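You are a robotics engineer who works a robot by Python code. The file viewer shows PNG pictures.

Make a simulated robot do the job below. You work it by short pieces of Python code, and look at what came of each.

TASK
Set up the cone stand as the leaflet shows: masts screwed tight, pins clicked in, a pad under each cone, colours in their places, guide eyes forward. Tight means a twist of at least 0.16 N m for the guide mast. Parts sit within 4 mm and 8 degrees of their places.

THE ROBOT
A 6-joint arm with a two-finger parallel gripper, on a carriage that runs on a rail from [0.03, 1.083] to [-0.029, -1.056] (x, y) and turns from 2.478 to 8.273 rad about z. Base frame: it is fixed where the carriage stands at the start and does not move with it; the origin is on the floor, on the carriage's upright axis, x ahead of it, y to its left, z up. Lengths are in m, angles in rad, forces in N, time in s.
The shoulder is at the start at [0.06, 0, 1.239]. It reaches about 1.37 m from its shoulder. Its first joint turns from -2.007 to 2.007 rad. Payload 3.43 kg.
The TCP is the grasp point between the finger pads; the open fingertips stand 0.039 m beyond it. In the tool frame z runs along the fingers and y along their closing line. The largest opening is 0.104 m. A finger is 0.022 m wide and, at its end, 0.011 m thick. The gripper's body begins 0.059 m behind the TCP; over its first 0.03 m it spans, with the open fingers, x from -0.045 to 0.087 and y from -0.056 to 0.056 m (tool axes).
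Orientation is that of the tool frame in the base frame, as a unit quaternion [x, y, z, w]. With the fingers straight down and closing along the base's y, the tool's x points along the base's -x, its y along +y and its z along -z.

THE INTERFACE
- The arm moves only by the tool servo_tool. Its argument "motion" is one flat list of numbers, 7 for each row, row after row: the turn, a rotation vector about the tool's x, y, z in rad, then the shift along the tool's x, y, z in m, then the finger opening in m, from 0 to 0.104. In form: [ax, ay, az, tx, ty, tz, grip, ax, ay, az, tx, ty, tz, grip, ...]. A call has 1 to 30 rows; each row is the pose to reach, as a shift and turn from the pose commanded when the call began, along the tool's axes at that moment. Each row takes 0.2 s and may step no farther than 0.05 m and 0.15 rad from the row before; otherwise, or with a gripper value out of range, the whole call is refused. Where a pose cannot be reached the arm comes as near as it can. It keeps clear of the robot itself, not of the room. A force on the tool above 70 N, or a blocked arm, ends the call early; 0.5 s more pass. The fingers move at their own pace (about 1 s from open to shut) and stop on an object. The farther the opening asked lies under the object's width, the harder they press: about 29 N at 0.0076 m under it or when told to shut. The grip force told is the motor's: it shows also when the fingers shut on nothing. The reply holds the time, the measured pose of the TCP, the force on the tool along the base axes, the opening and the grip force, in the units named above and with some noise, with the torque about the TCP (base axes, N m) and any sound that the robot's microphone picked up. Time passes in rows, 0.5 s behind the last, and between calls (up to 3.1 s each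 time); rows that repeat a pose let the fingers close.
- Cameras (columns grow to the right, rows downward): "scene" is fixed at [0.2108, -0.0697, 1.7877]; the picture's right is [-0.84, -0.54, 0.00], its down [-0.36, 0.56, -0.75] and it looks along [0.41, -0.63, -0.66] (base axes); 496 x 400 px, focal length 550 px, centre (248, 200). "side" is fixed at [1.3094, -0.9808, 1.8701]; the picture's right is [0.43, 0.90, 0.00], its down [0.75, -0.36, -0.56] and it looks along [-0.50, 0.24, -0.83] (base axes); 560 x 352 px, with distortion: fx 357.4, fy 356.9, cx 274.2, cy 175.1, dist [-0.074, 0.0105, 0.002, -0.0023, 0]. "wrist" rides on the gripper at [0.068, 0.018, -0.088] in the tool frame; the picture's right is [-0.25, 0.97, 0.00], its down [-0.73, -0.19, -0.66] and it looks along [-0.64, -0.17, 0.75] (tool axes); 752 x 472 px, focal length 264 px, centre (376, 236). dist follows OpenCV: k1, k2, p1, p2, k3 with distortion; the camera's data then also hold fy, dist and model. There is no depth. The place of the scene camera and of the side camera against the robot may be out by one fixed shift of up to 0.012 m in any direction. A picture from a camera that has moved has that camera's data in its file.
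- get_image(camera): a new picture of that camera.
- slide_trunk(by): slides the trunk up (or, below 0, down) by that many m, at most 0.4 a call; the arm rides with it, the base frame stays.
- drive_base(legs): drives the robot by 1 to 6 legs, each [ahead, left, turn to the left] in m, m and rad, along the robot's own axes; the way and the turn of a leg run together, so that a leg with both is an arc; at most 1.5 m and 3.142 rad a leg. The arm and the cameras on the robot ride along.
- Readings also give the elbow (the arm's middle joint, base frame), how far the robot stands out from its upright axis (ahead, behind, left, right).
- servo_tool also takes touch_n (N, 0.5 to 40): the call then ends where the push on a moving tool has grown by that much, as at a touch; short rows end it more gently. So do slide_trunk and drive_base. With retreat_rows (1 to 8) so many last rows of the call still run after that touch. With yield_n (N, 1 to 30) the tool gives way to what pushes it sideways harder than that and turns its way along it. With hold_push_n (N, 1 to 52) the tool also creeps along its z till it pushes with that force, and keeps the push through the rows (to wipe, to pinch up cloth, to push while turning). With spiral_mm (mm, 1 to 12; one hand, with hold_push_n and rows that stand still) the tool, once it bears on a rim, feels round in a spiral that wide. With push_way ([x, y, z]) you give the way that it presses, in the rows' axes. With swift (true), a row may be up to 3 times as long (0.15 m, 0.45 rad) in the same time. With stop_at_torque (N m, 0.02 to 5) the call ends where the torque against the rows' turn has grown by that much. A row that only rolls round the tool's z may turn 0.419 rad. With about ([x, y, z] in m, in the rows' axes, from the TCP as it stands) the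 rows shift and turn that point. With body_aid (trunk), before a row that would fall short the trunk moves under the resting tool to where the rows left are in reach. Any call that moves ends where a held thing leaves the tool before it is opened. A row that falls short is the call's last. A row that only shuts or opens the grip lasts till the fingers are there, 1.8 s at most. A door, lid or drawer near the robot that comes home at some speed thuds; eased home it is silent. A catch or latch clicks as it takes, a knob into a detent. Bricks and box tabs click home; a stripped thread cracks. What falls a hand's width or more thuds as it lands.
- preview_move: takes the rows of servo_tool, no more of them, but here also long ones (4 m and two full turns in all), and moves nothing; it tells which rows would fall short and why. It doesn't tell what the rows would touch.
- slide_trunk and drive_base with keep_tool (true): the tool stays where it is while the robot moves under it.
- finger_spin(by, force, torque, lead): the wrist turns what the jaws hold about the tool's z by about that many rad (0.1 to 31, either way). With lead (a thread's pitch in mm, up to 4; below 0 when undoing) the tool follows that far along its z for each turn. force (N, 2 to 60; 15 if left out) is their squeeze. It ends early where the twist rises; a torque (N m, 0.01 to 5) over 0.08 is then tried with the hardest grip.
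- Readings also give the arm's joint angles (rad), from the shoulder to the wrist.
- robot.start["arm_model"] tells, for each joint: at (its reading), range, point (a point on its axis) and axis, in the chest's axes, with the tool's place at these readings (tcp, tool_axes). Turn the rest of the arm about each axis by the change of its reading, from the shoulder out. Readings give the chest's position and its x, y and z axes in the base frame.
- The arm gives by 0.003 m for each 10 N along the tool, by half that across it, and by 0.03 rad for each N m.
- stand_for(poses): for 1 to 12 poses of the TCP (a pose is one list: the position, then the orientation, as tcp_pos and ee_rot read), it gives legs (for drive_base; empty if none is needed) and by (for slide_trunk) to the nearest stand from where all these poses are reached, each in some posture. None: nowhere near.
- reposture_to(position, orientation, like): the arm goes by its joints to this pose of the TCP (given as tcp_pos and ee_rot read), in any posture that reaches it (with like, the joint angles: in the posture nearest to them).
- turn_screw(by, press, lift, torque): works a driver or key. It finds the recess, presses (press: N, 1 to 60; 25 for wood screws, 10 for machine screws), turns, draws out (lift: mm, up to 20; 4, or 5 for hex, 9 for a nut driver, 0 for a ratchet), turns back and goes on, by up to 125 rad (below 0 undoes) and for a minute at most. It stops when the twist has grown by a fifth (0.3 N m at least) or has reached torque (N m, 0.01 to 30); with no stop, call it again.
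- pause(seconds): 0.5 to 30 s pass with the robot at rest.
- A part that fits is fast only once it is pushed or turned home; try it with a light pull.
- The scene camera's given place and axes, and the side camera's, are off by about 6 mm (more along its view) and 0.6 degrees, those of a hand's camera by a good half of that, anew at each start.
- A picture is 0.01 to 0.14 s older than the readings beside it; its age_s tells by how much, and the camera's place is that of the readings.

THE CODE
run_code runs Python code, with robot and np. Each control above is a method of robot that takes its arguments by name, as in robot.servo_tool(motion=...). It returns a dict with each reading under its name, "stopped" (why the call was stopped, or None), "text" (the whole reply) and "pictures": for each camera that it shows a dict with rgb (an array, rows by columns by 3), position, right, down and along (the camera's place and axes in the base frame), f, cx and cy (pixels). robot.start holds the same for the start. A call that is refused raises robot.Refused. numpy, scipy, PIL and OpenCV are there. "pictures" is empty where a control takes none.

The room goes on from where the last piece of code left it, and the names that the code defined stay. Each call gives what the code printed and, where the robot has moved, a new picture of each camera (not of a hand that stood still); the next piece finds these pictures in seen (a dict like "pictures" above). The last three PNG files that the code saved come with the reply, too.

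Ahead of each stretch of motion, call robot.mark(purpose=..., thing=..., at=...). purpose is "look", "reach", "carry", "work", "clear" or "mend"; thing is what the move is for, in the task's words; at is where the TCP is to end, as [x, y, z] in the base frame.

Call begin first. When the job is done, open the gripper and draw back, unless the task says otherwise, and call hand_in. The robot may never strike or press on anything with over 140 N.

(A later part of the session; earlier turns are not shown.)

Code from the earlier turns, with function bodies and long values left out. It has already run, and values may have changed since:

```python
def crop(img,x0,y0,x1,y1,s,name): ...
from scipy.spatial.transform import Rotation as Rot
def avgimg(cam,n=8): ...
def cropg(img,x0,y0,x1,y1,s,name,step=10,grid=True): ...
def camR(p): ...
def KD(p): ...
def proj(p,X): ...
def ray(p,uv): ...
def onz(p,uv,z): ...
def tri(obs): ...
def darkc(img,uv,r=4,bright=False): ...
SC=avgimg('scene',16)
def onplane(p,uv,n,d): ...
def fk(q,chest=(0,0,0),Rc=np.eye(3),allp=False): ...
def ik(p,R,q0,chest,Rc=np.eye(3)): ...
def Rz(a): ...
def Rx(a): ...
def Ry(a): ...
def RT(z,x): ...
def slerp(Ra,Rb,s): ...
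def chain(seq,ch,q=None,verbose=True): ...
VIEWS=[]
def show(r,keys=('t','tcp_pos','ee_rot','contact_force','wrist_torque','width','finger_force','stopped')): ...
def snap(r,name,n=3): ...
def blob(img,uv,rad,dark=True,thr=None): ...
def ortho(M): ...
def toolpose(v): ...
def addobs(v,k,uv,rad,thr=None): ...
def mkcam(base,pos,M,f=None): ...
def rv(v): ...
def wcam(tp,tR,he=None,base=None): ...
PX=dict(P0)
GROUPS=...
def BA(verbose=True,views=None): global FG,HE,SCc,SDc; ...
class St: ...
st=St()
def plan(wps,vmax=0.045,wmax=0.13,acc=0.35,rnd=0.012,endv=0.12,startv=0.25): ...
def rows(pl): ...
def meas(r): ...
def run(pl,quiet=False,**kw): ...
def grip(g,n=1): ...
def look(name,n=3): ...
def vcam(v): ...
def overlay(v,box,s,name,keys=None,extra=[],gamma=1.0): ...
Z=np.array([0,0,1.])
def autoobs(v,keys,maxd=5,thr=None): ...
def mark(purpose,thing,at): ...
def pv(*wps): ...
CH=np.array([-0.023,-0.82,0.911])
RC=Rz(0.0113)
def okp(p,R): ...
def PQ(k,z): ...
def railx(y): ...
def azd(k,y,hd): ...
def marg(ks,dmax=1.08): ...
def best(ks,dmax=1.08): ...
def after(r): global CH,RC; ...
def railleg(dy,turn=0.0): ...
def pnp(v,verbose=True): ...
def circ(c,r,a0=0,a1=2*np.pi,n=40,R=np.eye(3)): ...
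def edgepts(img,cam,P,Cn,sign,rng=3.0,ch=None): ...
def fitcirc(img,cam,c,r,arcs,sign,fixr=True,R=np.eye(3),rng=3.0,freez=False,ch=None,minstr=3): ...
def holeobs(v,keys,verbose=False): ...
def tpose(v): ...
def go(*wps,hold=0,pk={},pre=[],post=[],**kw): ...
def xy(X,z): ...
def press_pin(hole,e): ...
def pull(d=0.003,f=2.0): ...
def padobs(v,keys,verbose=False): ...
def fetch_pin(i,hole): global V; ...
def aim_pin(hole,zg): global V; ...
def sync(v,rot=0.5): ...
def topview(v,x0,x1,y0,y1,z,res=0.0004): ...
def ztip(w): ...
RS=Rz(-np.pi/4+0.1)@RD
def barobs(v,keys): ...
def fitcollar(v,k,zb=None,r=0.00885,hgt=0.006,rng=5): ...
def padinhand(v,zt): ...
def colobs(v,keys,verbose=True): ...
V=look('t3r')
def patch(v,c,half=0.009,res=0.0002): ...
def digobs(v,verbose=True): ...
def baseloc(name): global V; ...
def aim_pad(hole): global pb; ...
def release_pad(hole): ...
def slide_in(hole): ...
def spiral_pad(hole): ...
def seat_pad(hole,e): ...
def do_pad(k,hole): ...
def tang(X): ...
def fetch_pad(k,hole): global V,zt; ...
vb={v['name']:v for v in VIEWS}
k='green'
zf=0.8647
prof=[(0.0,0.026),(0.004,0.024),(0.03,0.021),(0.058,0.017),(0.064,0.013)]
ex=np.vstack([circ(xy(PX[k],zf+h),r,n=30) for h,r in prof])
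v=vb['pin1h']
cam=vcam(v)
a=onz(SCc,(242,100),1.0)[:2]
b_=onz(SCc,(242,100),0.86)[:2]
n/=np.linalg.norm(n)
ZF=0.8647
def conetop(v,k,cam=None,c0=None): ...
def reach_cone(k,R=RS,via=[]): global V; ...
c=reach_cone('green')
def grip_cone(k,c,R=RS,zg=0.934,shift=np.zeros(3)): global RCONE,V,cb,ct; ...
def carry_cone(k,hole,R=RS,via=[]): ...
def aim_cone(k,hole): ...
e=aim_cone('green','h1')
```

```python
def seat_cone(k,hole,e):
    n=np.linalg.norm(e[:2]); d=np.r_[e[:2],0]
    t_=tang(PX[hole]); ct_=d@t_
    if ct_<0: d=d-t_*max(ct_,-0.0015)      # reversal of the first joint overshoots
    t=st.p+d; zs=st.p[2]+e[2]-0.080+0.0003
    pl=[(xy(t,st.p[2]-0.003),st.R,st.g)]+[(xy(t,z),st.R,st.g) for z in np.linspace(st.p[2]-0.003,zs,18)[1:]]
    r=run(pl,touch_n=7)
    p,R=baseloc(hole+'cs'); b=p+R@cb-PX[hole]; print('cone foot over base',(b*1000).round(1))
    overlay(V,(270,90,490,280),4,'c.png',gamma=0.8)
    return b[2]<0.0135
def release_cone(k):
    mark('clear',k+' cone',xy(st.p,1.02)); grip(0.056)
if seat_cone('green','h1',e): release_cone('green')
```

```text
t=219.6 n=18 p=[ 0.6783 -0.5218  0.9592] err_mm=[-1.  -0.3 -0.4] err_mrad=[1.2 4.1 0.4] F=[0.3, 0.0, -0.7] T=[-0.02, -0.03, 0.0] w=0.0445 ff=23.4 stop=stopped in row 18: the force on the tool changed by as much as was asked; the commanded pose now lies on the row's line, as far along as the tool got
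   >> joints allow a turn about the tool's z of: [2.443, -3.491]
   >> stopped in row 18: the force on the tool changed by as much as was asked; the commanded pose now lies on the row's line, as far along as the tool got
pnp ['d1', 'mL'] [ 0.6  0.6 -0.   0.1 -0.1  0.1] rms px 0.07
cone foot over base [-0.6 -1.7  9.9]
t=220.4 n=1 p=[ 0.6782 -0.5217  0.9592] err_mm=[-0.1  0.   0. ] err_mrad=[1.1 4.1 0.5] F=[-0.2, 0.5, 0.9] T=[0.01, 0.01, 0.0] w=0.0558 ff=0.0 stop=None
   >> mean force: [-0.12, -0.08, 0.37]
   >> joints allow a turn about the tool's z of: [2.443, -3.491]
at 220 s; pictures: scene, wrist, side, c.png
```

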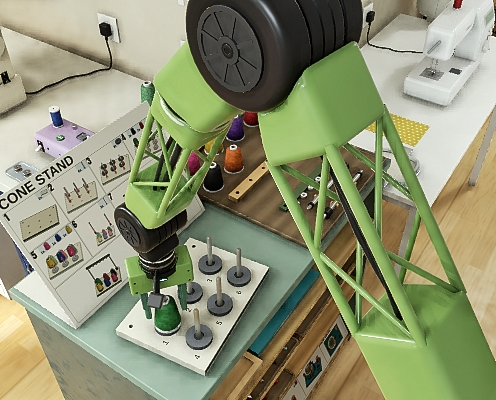

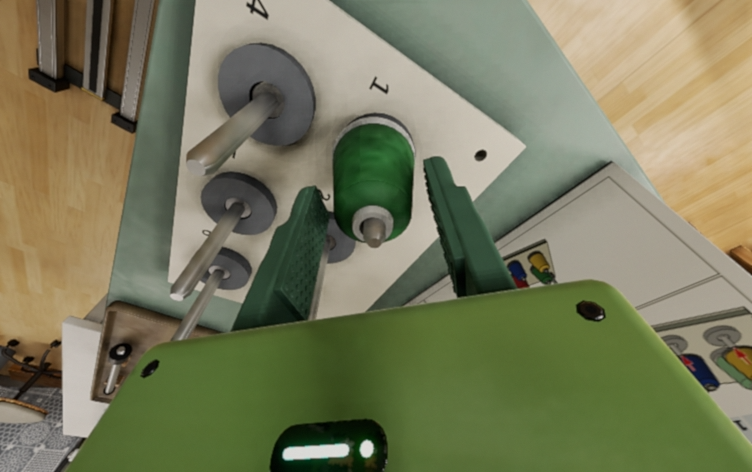

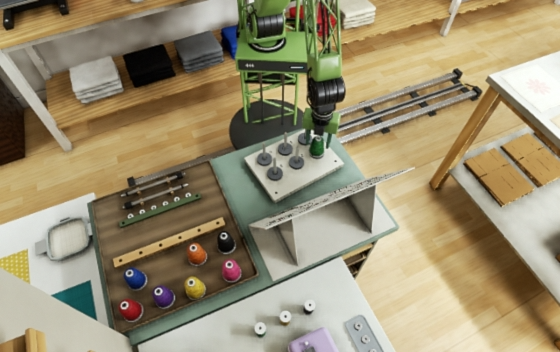

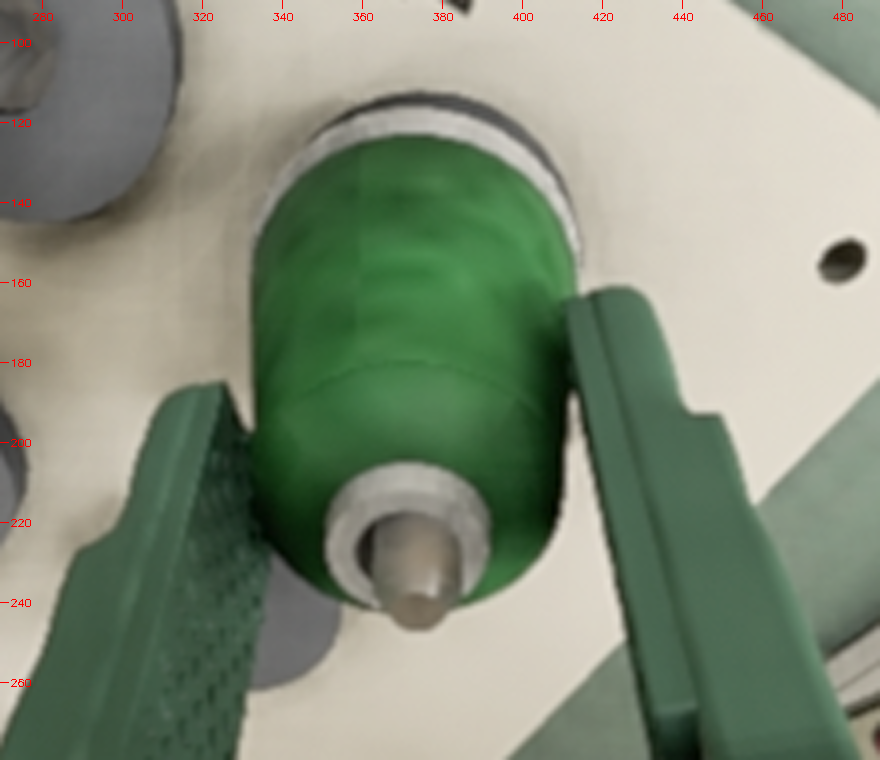

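```python
c=reach_cone('black'); assert c[2]<0.4 and np.linalg.norm(c[0]-PX['black'])<0.005
grip_cone('black',c); carry_cone('black','h3'); e=aim_cone('black','h3')
```

```text
t=224.0 n=15 p=[ 0.8606 -0.9255  0.9852] err_mm=[1.2 2.2 0.2] err_mrad=[-5.4  2.   1.2] F=[-0.4, -0.2, 0.4] T=[-0.04, 0.0, 0.0] w=0.0564 ff=0.0 stop=None
   >> joints allow a turn about the tool's z of: [2.793, -3.142]
black [-0.4  0.3  0. ] (np.float64(0.005846795644416608), 0.0, 24)
t=225.3 n=5 p=[ 0.8577 -0.9289  0.9347] err_mm=[-0.4 -0.2  0.7] err_mrad=[2.1 0.2 1.1] F=[-0.8, 0.3, -0.7] T=[0.02, -0.02, 0.05] w=0.0546 ff=0.0 stop=None
   >> joints allow a turn about the tool's z of: [2.793, -3.142]
t=226.4 n=1 p=[ 0.8576 -0.9289  0.9348] err_mm=[-0.5 -0.2  0.8] err_mrad=[2.  0.1 1.1] F=[0.8, -0.4, -0.1] T=[0.01, -0.01, -0.01] w=0.0435 ff=28.6 stop=None
   >> mean force: [-0.05, -0.09, 0.13]
   >> joints allow a turn about the tool's z of: [2.793, -3.142]
top in hand [-0.0011 -0.0003  0.0006] (np.float64(0.005983512496525426), 0.09818877034626489, 24)
t=229.2 n=12 p=[ 0.6973 -0.6911  1.048 ] err_mm=[ 0.6 -0.4  0.7] err_mrad=[ 4.  -0.1  1.1] F=[-0.7, 0.7, 0.1] T=[0.01, -0.02, 0.02] w=0.0435 ff=28.2 stop=None
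   >> joints allow a turn about the tool's z of: [2.618, -3.142]
   mR [-14.6 -23.9   0. ] 31.04 0.36 5 False
pnp ['d3'] [-0.3 -0.3  0.  -0.2  0.2  0.1] rms px 0.06
top moved in hand [ 0. -0. -0.] (np.float64(0.005969052974836408), 0.10710777838471484, 24) flange [0.  0.7 1. ] (0.7571436417190901, 23)
err [ 0.5  2.3 -7.7] tilt [ 0.0019 -0.      0.0001]
at 229 s; pictures: scene, wrist, side, a.png, b.png
```

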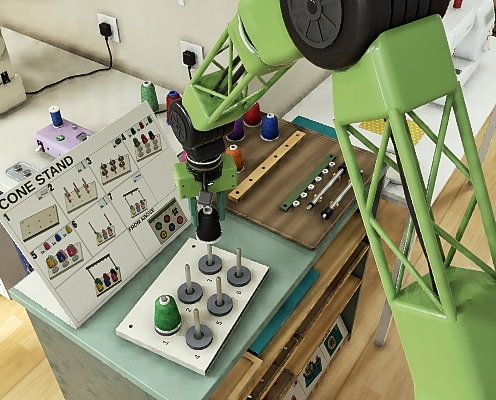

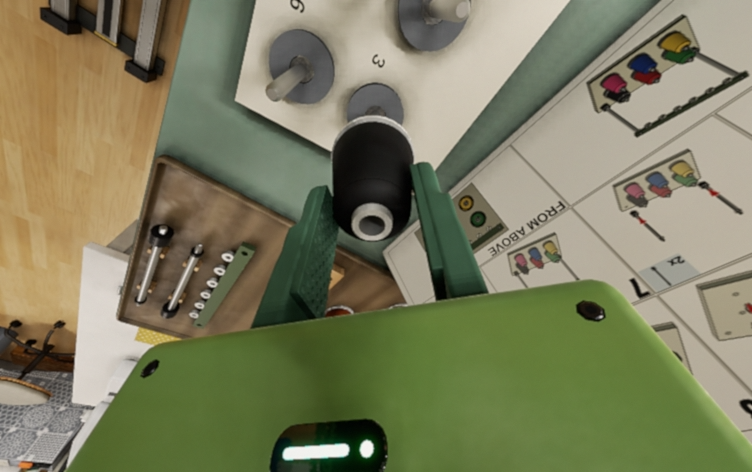

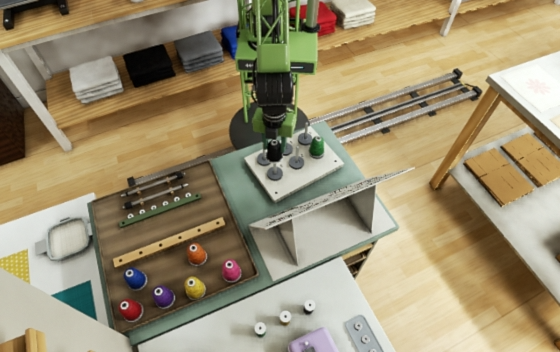

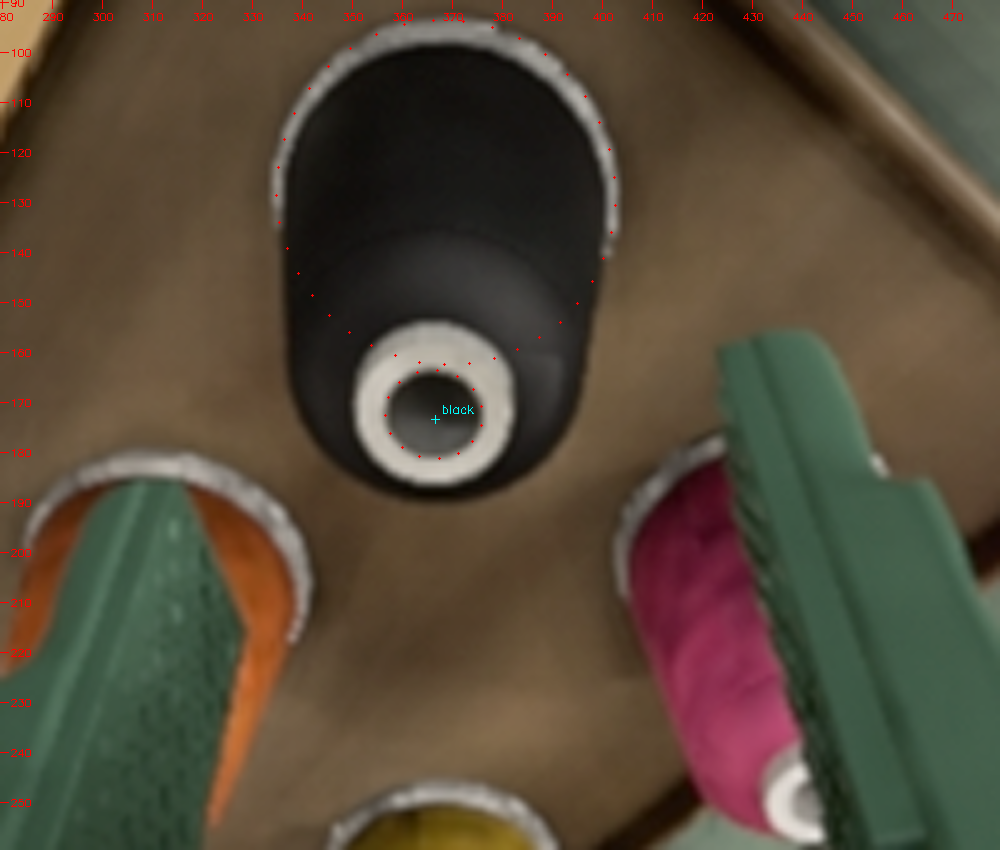

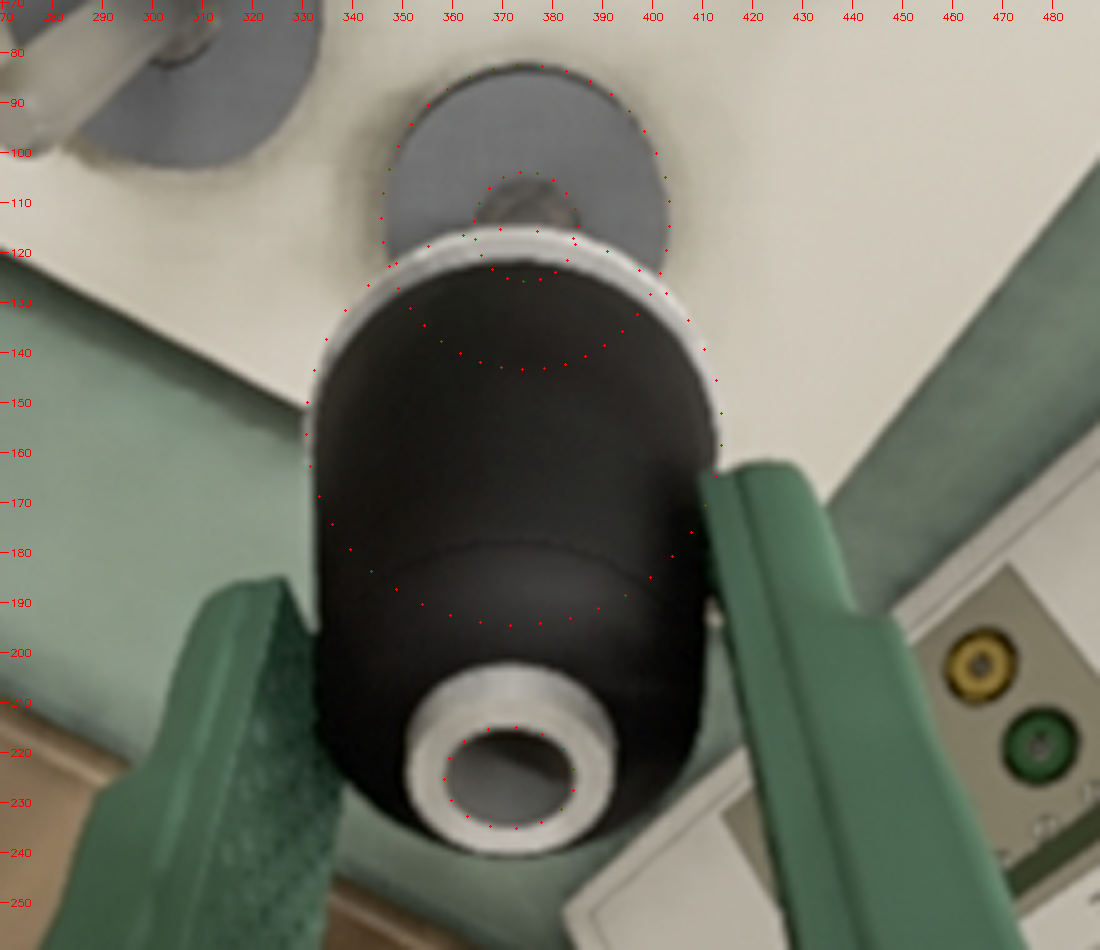

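```python
e=e+np.array([0,-0.0007,0])
if seat_cone('black','h3',e): release_cone('black')
th=np.radians(12)
RR=RS@Ry(-th); print(RR[:,2],RR[:,0])
PX['redw']=PX['red']-0.2145*RR[:,2]; PX['h2w']=PX['h2']-0.2145*RR[:,2]
for dm in (1.05,1.08,1.1):
    print(dm,best(['redw','h2w','h3','pink','h6','blue','h5'],dm),best(['redw','h2w','h3','pink','h6','blue','h5','yellow','h4'],dm))
```

```text
t=233.2 n=18 p=[ 0.697  -0.6893  0.9611] err_mm=[-0.2 -0.2  1.2] err_mrad=[1.4 0.6 1.8] F=[0.5, 0.1, -0.6] T=[0.01, 0.04, -0.02] w=0.0435 ff=28.4 stop=None
   >> joints allow a turn about the tool's z of: [2.618, -3.316]
   mR [ 0.5 -0.5  0. ] 4.0 0.2 19 False
pnp ['d3'] [ 0.   0.4 -0.   0.1 -0.  -0. ] rms px 0.03
cone foot over base [-0.5  0.  10.7]
t=233.8 n=1 p=[ 0.6971 -0.6893  0.9613] err_mm=[-0.1 -0.1  1.3] err_mrad=[ 1.9 -0.8  2.1] F=[0.5, 0.7, 0.6] T=[0.02, 0.0, -0.01] w=0.0564 ff=0.0 stop=None
   >> mean force: [0.0, -0.37, -0.25]
   >> joints allow a turn about the tool's z of: [2.618, -3.316]
[ 0.161  -0.1316 -0.9781] [-0.7572  0.6191 -0.2079]
1.05 (np.float64(0.037), np.float64(-0.58), np.float64(-0.3)) (np.float64(-0.005), np.float64(-0.58), np.float64(-0.26))
1.08 (np.float64(0.057), np.float64(-0.53), np.float64(-0.36)) (np.float64(0.019), np.float64(-0.53), np.float64(-0.32))
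1.1 (np.float64(0.073), np.float64(-0.49), np.float64(-0.4)) (np.float64(0.034), np.float64(-0.49), np.float64(-0.37))
at 234 s; pictures: scene, wrist, side, c.png
```

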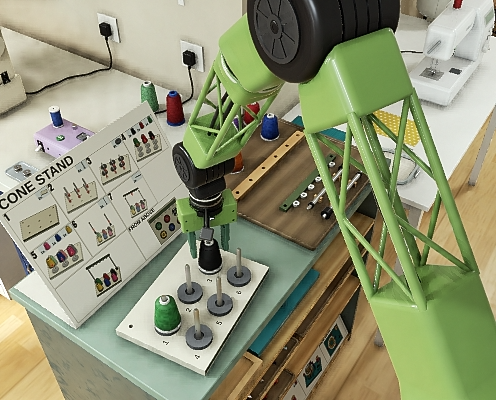

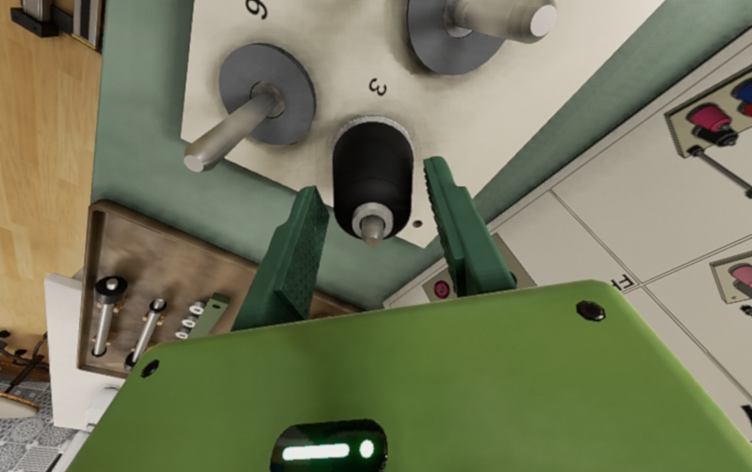

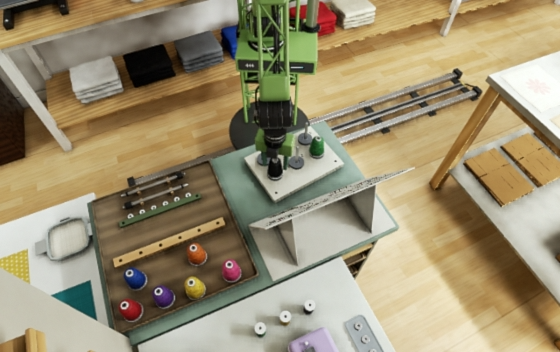

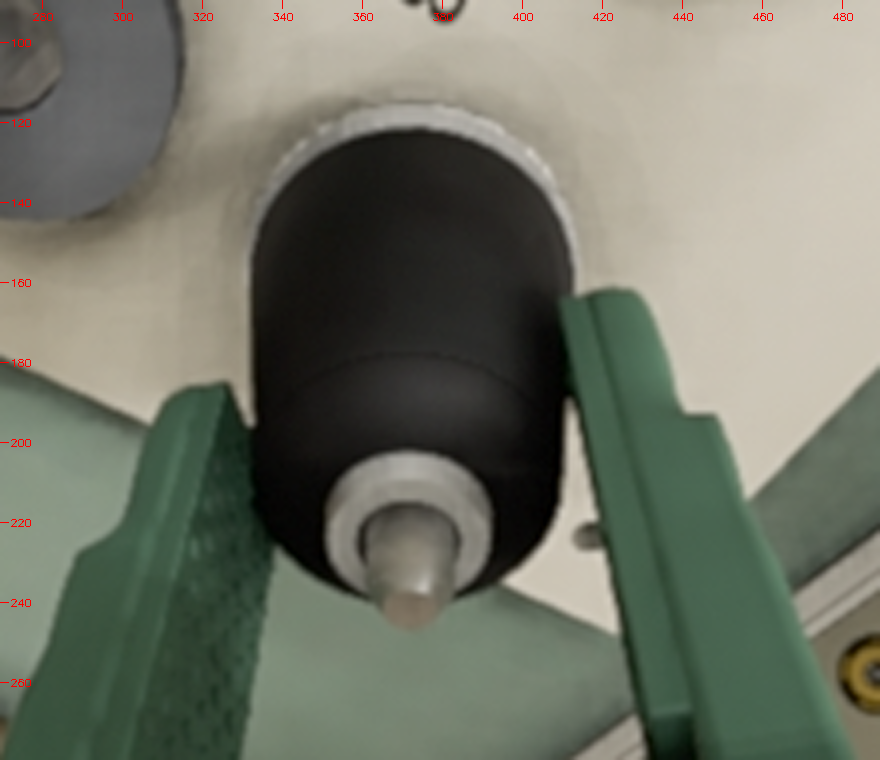

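```python
mark('clear','black cone',xy(st.p,1.025))
go((xy(st.p,1.025),st.R,0.056))
mark('reach','red cone',xy(PX['red'],0.934))
hd0=np.arctan2(RC[0,1],RC[0,0]); R0_=st.R.copy()
r=robot.drive_base(legs=[railleg(-0.51-CH[1],-0.345-hd0)]); mR=after(r)
st.R=slerp(Rz(np.arctan2(RC[0,1],RC[0,0])-hd0)@R0_,mR,0.5)
sh=-0.0277*RR[:,2]; sh[2]=0
for nm,p,R in (('red',xy(PX['red'],0.934)+sh,RR),('redup',xy(PX['red'],1.07)+sh,RR),('h2',xy(PX['h2'],0.96)+sh,RR),('h4',xy(PX['h4'],0.96),RS),('blue',xy(PX['blue'],1.07),RS),('yel',xy(PX['yellow'],1.07),RS)): print(nm,pv((p,R))[:120])
```

```text
t=235.1 n=4 p=[ 0.6971 -0.6917  1.0263] err_mm=[-0.1 -2.5  1.3] err_mrad=[1.2 1.5 2.7] F=[0.9, -0.5, -0.3] T=[0.03, 0.01, -0.04] w=0.0564 ff=0.1 stop=None
   >> joints allow a turn about the tool's z of: [2.618, -3.316]
t: 236.5
tcp_pos: [0.7345, -0.6903, 1.0262]
ee_rot: [0.253, 0.967, 0.0, -0.001]
contact_force: [0.5, 0.9, -0.3]
wrist_torque: [0.0, -0.01, -0.01]
width: 0.0564
finger_force: 0.1
joint angles: [-0.12, 0.538, 0.0, 1.946, 0.002, 0.658, 0.281]
elbow: [0.4256, -0.6184, 1.5783]
trunk travel left (down, up): [-0.622, 0.368]
robot x, y, heading: [-0.0131, -0.5091, -0.351]
stands out: [0.83, 0.703, 1.772, 0.78]
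chest position: [-0.014, -0.5082, 1.0064]
chest axes: [[0.9399, -0.3415, 0.0001], [0.3415, 0.9399, 0.0], [-0.0001, 0.0, 1.0]]
red every row is in reach
redup every row is in reach
h2 every row is in reach
h4 every row is in reach
blue every row is in reach
yel every row is in reach
at 237 s; pictures: scene, wrist, side
```

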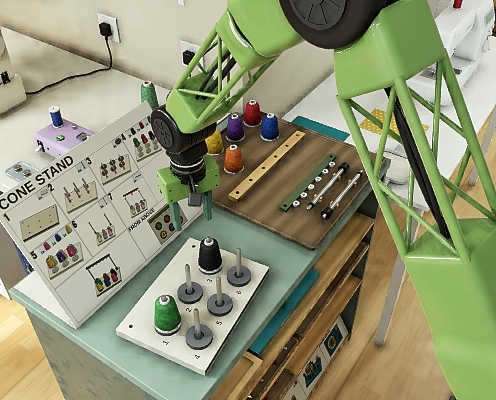

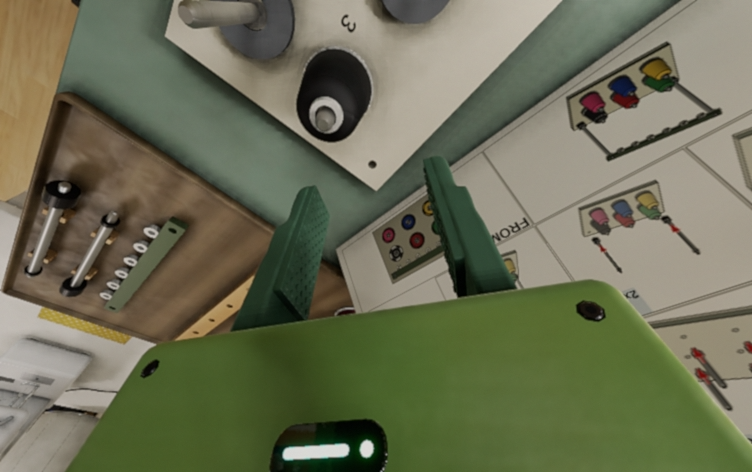

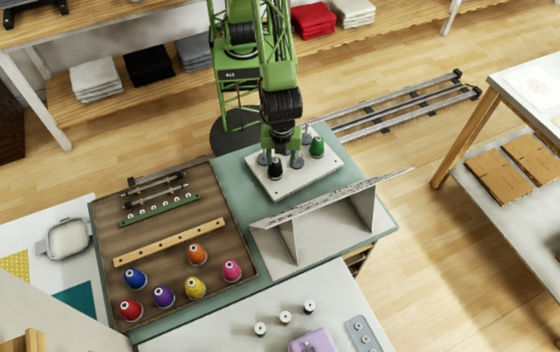

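```python
k='red'; g=xy(PX[k],0.985)+sh+0.0015*tang(PX[k])
go((xy(g,1.022)+np.array([-0.06,0.1,0]),RR,0.056),(xy(g,1.015),RR,0.056),(g,RR,0.056),pk=dict(rnd=0.012))
V=look(k+'h'); c=conetop(V,k); print(k,((c[0]-PX[k])*1000).round(1),c[1:])
overlay(V,(280,90,480,260),5,'a.png',keys=[k],extra=np.vstack([circ(c[0],c[1],n=16),circ(xy(c[0],ZF),0.027)]),gamma=0.8)
```

```text
t=240.3 n=16 p=[ 0.9285 -1.2256  0.9847] err_mm=[ 1.2  1.1 -0.3] err_mrad=[ 5.4 -3.8  3.1] F=[-0.3, -0.6, 0.4] T=[-0.01, 0.02, 0.02] w=0.0564 ff=0.0 stop=None
   >> joints allow a turn about the tool's z of: [2.967, -2.967]
red [ 0.1 -0.4  0. ] (np.float64(0.005830814189624549), 0.09017206272766184, 24)
at 240 s; pictures: scene, wrist, side, a.png
```

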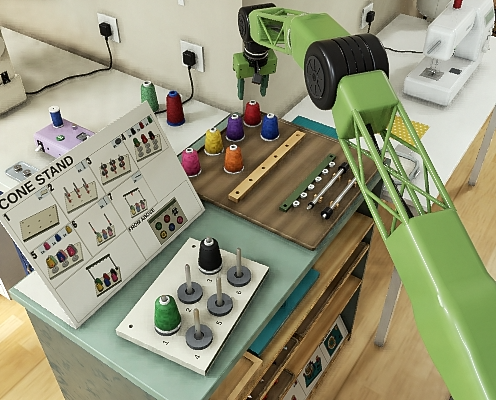

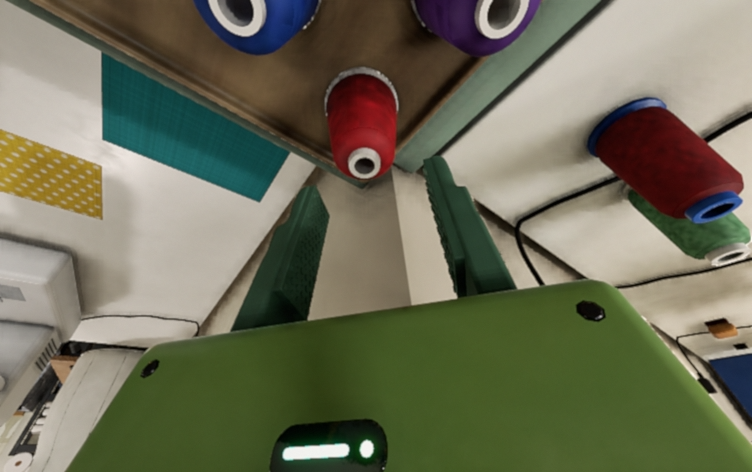

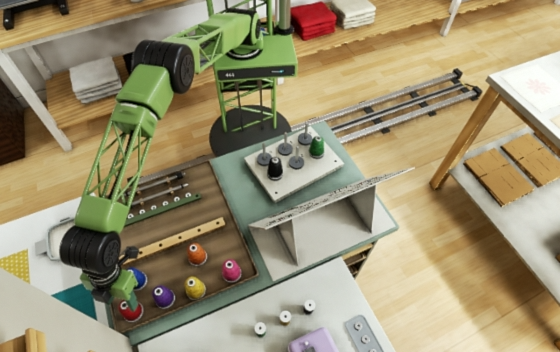

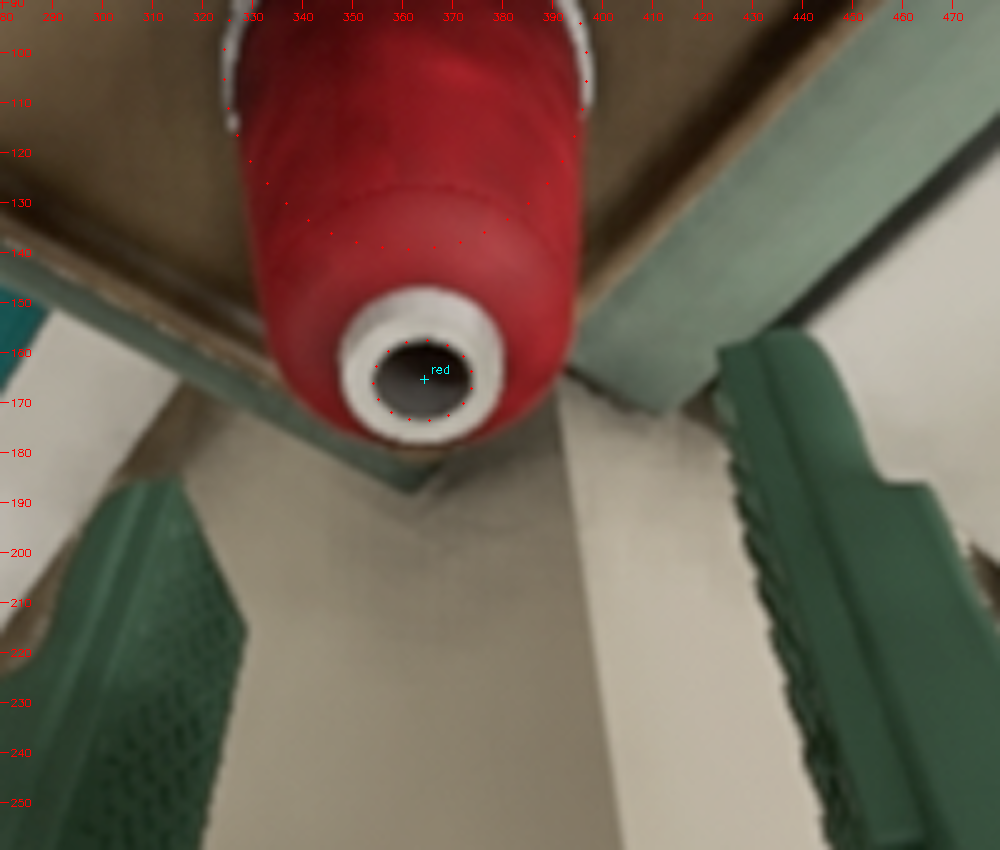

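```python
grip_cone('red',c,RR,0.9336,sh); carry_cone('red','h2',RR); e=aim_cone('red','h2')
```

```text
t=241.8 n=5 p=[ 0.9264 -1.2285  0.934 ] err_mm=[-0.1 -0.2  0.4] err_mrad=[0.3 1.4 3. ] F=[-0.6, -1.3, 0.6] T=[-0.01, -0.02, -0.01] w=0.054 ff=0.1 stop=None
   >> joints allow a turn about the tool's z of: [2.967, -2.967]
t=242.3 n=1 p=[ 0.9269 -1.2277  0.9329] err_mm=[ 0.4  0.5 -0.7] err_mrad=[1.2 2.5 3.2] F=[0.3, 0.5, -0.4] T=[0.0, 0.03, -0.04] w=0.0445 ff=23.7 stop=None
   >> mean force: [0.16, 0.03, 0.07]
   >> joints allow a turn about the tool's z of: [2.967, -2.967]
top in hand [-0.0058 -0.0002 -0.0001] (np.float64(0.005960603257381446), 0.08005984323742536, 24)
t=246.9 n=21 p=[ 0.6859 -0.6015  1.0435] err_mm=[ 1.3  2.1 -1.9] err_mrad=[1.5 3.  3. ] F=[-0.2, 0.6, -0.1] T=[-0.05, 0.02, -0.01] w=0.0445 ff=22.9 stop=None
   >> joints allow a turn about the tool's z of: [2.094, -3.84]
   mR [0. 0. 0.] 3.7 nan 0 False
pnp ['d3'] [-0.3 -0.1  0.  -0.1  0.2 -0.1] rms px 0.05
top moved in hand [ 0. -0. -0.] (np.float64(0.005959160738601324), 0.13504825221880856, 24) flange [-1.1 -0.1  1. ] (1.0404389115244574, 24)
err [-0.5 -0.1 -5.1] tilt [ 0.0002  0.0007 -0.0003]
at 247 s; pictures: scene, wrist, side, b.png
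```

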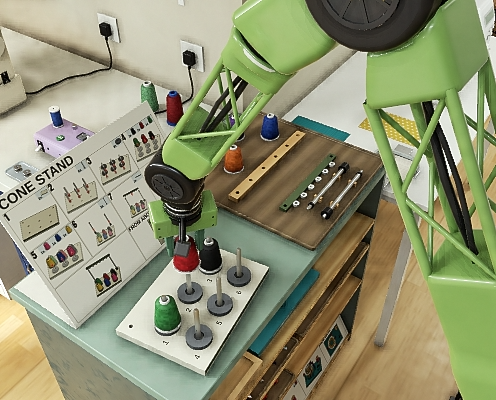

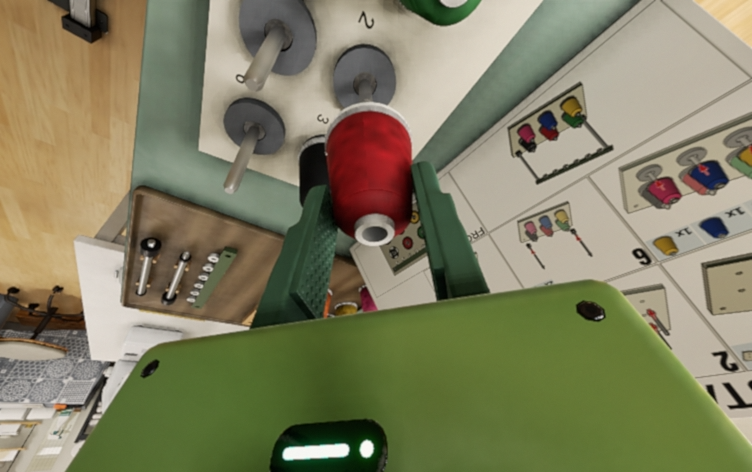

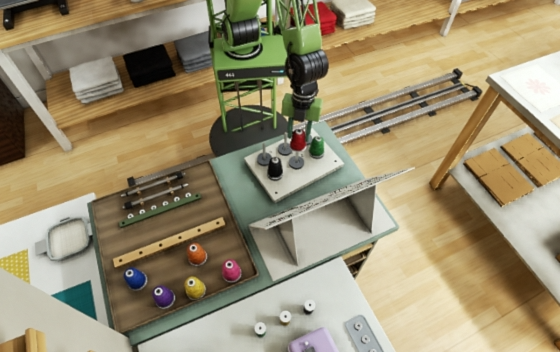

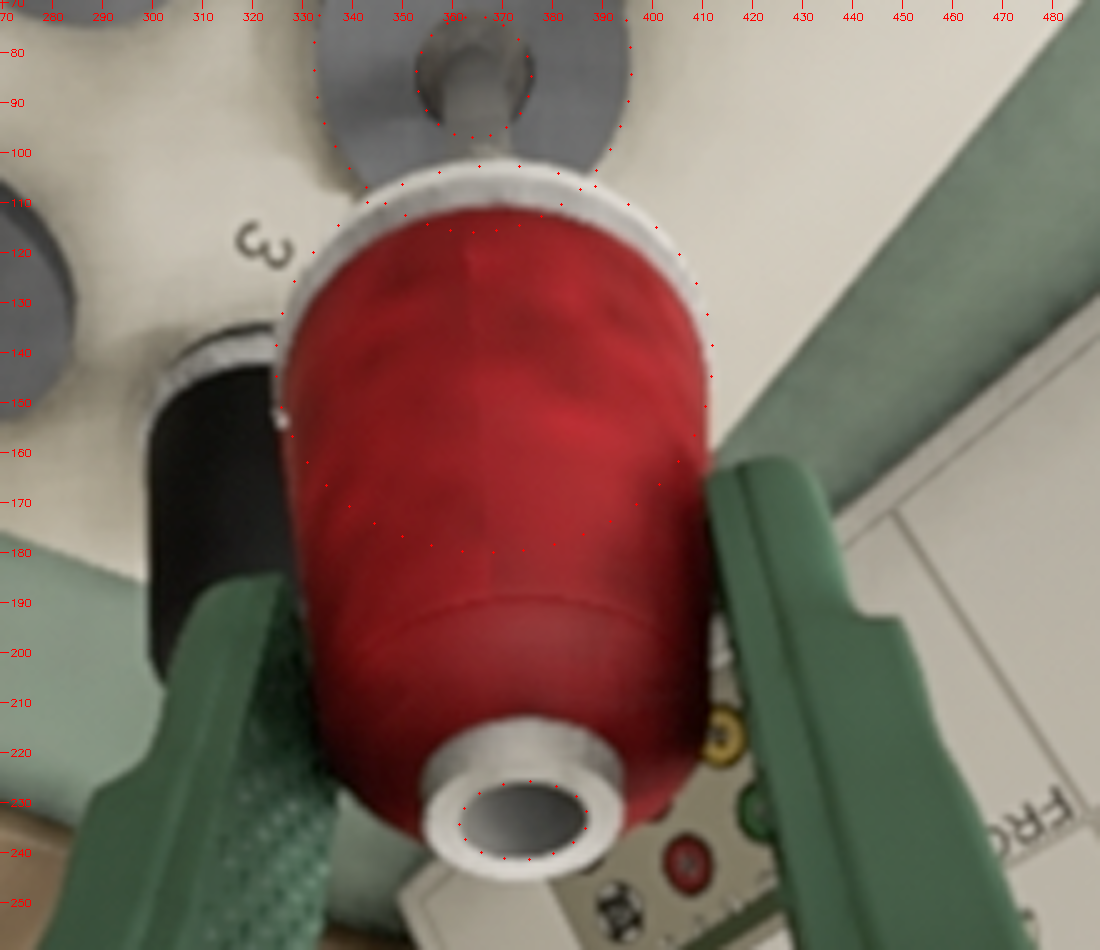

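```python
assert seat_cone('red','h2',e); release_cone('red')
c=reach_cone('pink',via=[(np.array([0.80,-0.90,1.025]),RS,0.056)]); assert c[2]<0.4 and np.linalg.norm(c[0]-PX['pink'])<0.005
```

```text
t=251.0 n=18 p=[ 0.6846 -0.6052  0.9601] err_mm=[ 0.5 -1.7 -0.5] err_mrad=[1.  1.6 2.7] F=[-1.0, -0.3, 0.4] T=[-0.03, -0.03, -0.03] w=0.0445 ff=23.2 stop=None
   >> joints allow a turn about the tool's z of: [1.92, -4.014]
pnp ['d2', 'mR'] [-0.4  0.6 -0.6  0.3  0.2  0.1] rms px 0.06
cone foot over base [-0.8 -2.9 11.1]
t=251.6 n=1 p=[ 0.6848 -0.6053  0.96  ] err_mm=[ 0.7 -1.8 -0.6] err_mrad=[1.7 2.3 2.9] F=[-0.9, 0.3, 0.0] T=[-0.01, 0.03, -0.01] w=0.0559 ff=0.0 stop=None
   >> mean force: [-0.08, 0.24, -0.26]
   >> joints allow a turn about the tool's z of: [1.92, -4.014]
t=255.1 n=15 p=[ 0.9433 -0.9474  0.9816] err_mm=[-1.6 -2.3 -3.4] err_mrad=[-1.9  3.2 -0.9] F=[0.5, -0.5, -0.2] T=[0.0, -0.01, -0.02] w=0.0559 ff=0.0 stop=None
   >> joints allow a turn about the tool's z of: [2.618, -3.142]
pink [-0.5  0.1  0. ] (np.float64(0.005845043731937316), 0.09044836047671877, 24)
at 255 s; pictures: scene, wrist, side, c.png, a.png
```

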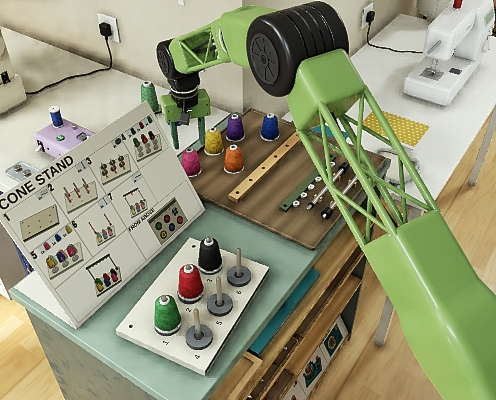

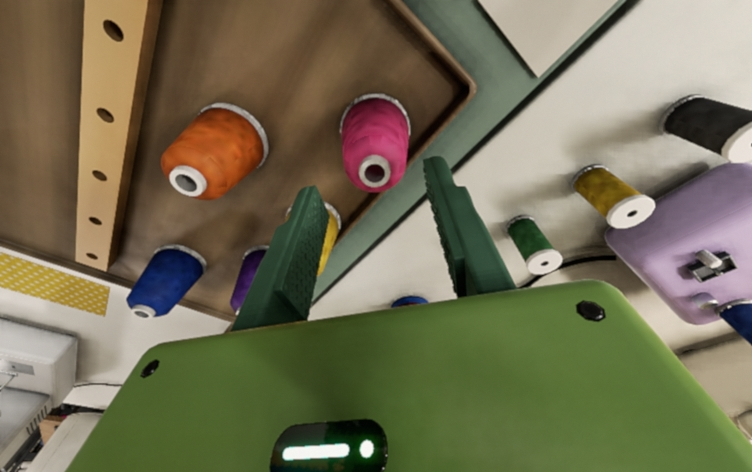

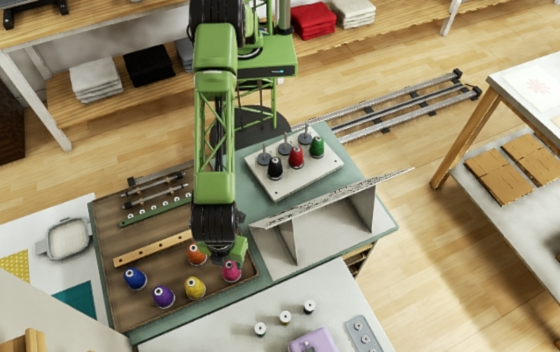

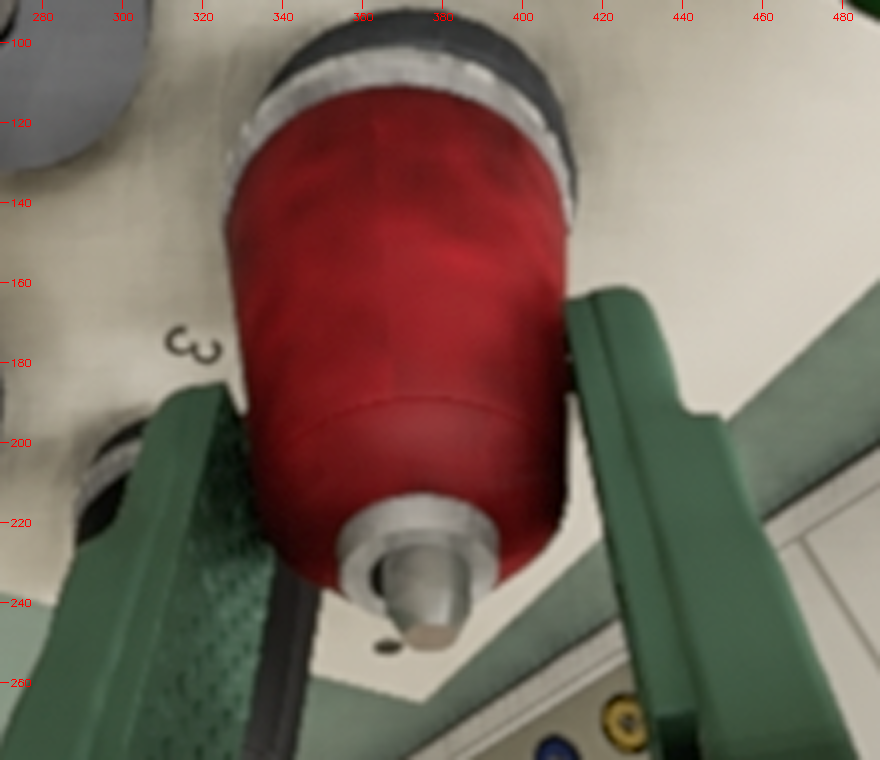

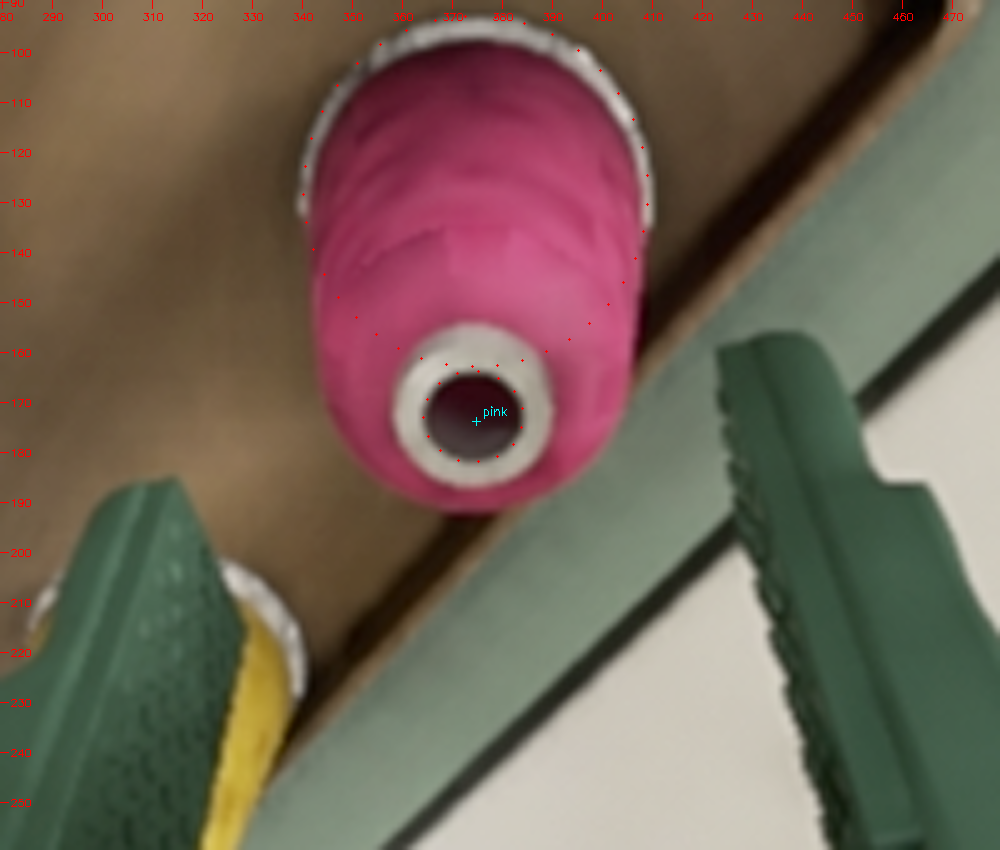

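```python
grip_cone('pink',c); carry_cone('pink','h6',via=[np.array([0.82,-0.92])]); e=aim_cone('pink','h6')
```

```text
t=256.3 n=5 p=[ 0.9464 -0.9442  0.9363] err_mm=[2.6 2.2 2.3] err_mrad=[-3.2  3.6  0.5] F=[0.3, 0.7, 0.0] T=[0.04, 0.01, 0.03] w=0.0549 ff=0.0 stop=None
   >> joints allow a turn about the tool's z of: [2.618, -3.142]
t=257.6 n=1 p=[ 0.9459 -0.9446  0.9365] err_mm=[2.2 1.7 2.5] err_mrad=[ 1.  -0.2 -0.4] F=[0.7, 0.4, 0.0] T=[-0.02, -0.03, 0.0] w=0.0418 ff=17.1 stop=None
   >> mean force: [0.15, -0.15, -0.02]
   >> joints allow a turn about the tool's z of: [2.618, -3.142]
top in hand [-0.0004 -0.0003  0.0023] (np.float64(0.0059684994718584026), 0.08221587696639444, 24)
t=261.1 n=15 p=[ 0.6305 -0.6968  1.0495] err_mm=[2.7 1.8 0.5] err_mrad=[ 1.  -1.  -1.2] F=[-0.3, -0.5, -0.2] T=[-0.02, 0.01, 0.02] w=0.0402 ff=12.9 stop=None
   >> joints allow a turn about the tool's z of: [2.618, -3.316]
   mR [-0.3  0.4  0. ] 3.72 0.39 23 False
pnp ['d3', 'd6'] [-0.1 -0.5  0.1 -0.3  0.1  0.3] rms px 0.18
top moved in hand [0.4 0.2 0. ] (np.float64(0.005916108173577483), 0.0910187725141004, 24) flange [-0.   0.5  1. ] (0.48194314215921763, 24)
err [-1.9  0.2 -7.6] tilt [-0.0003 -0.0007 -0.0006]
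at 261 s; pictures: scene, wrist, side, b.png
```

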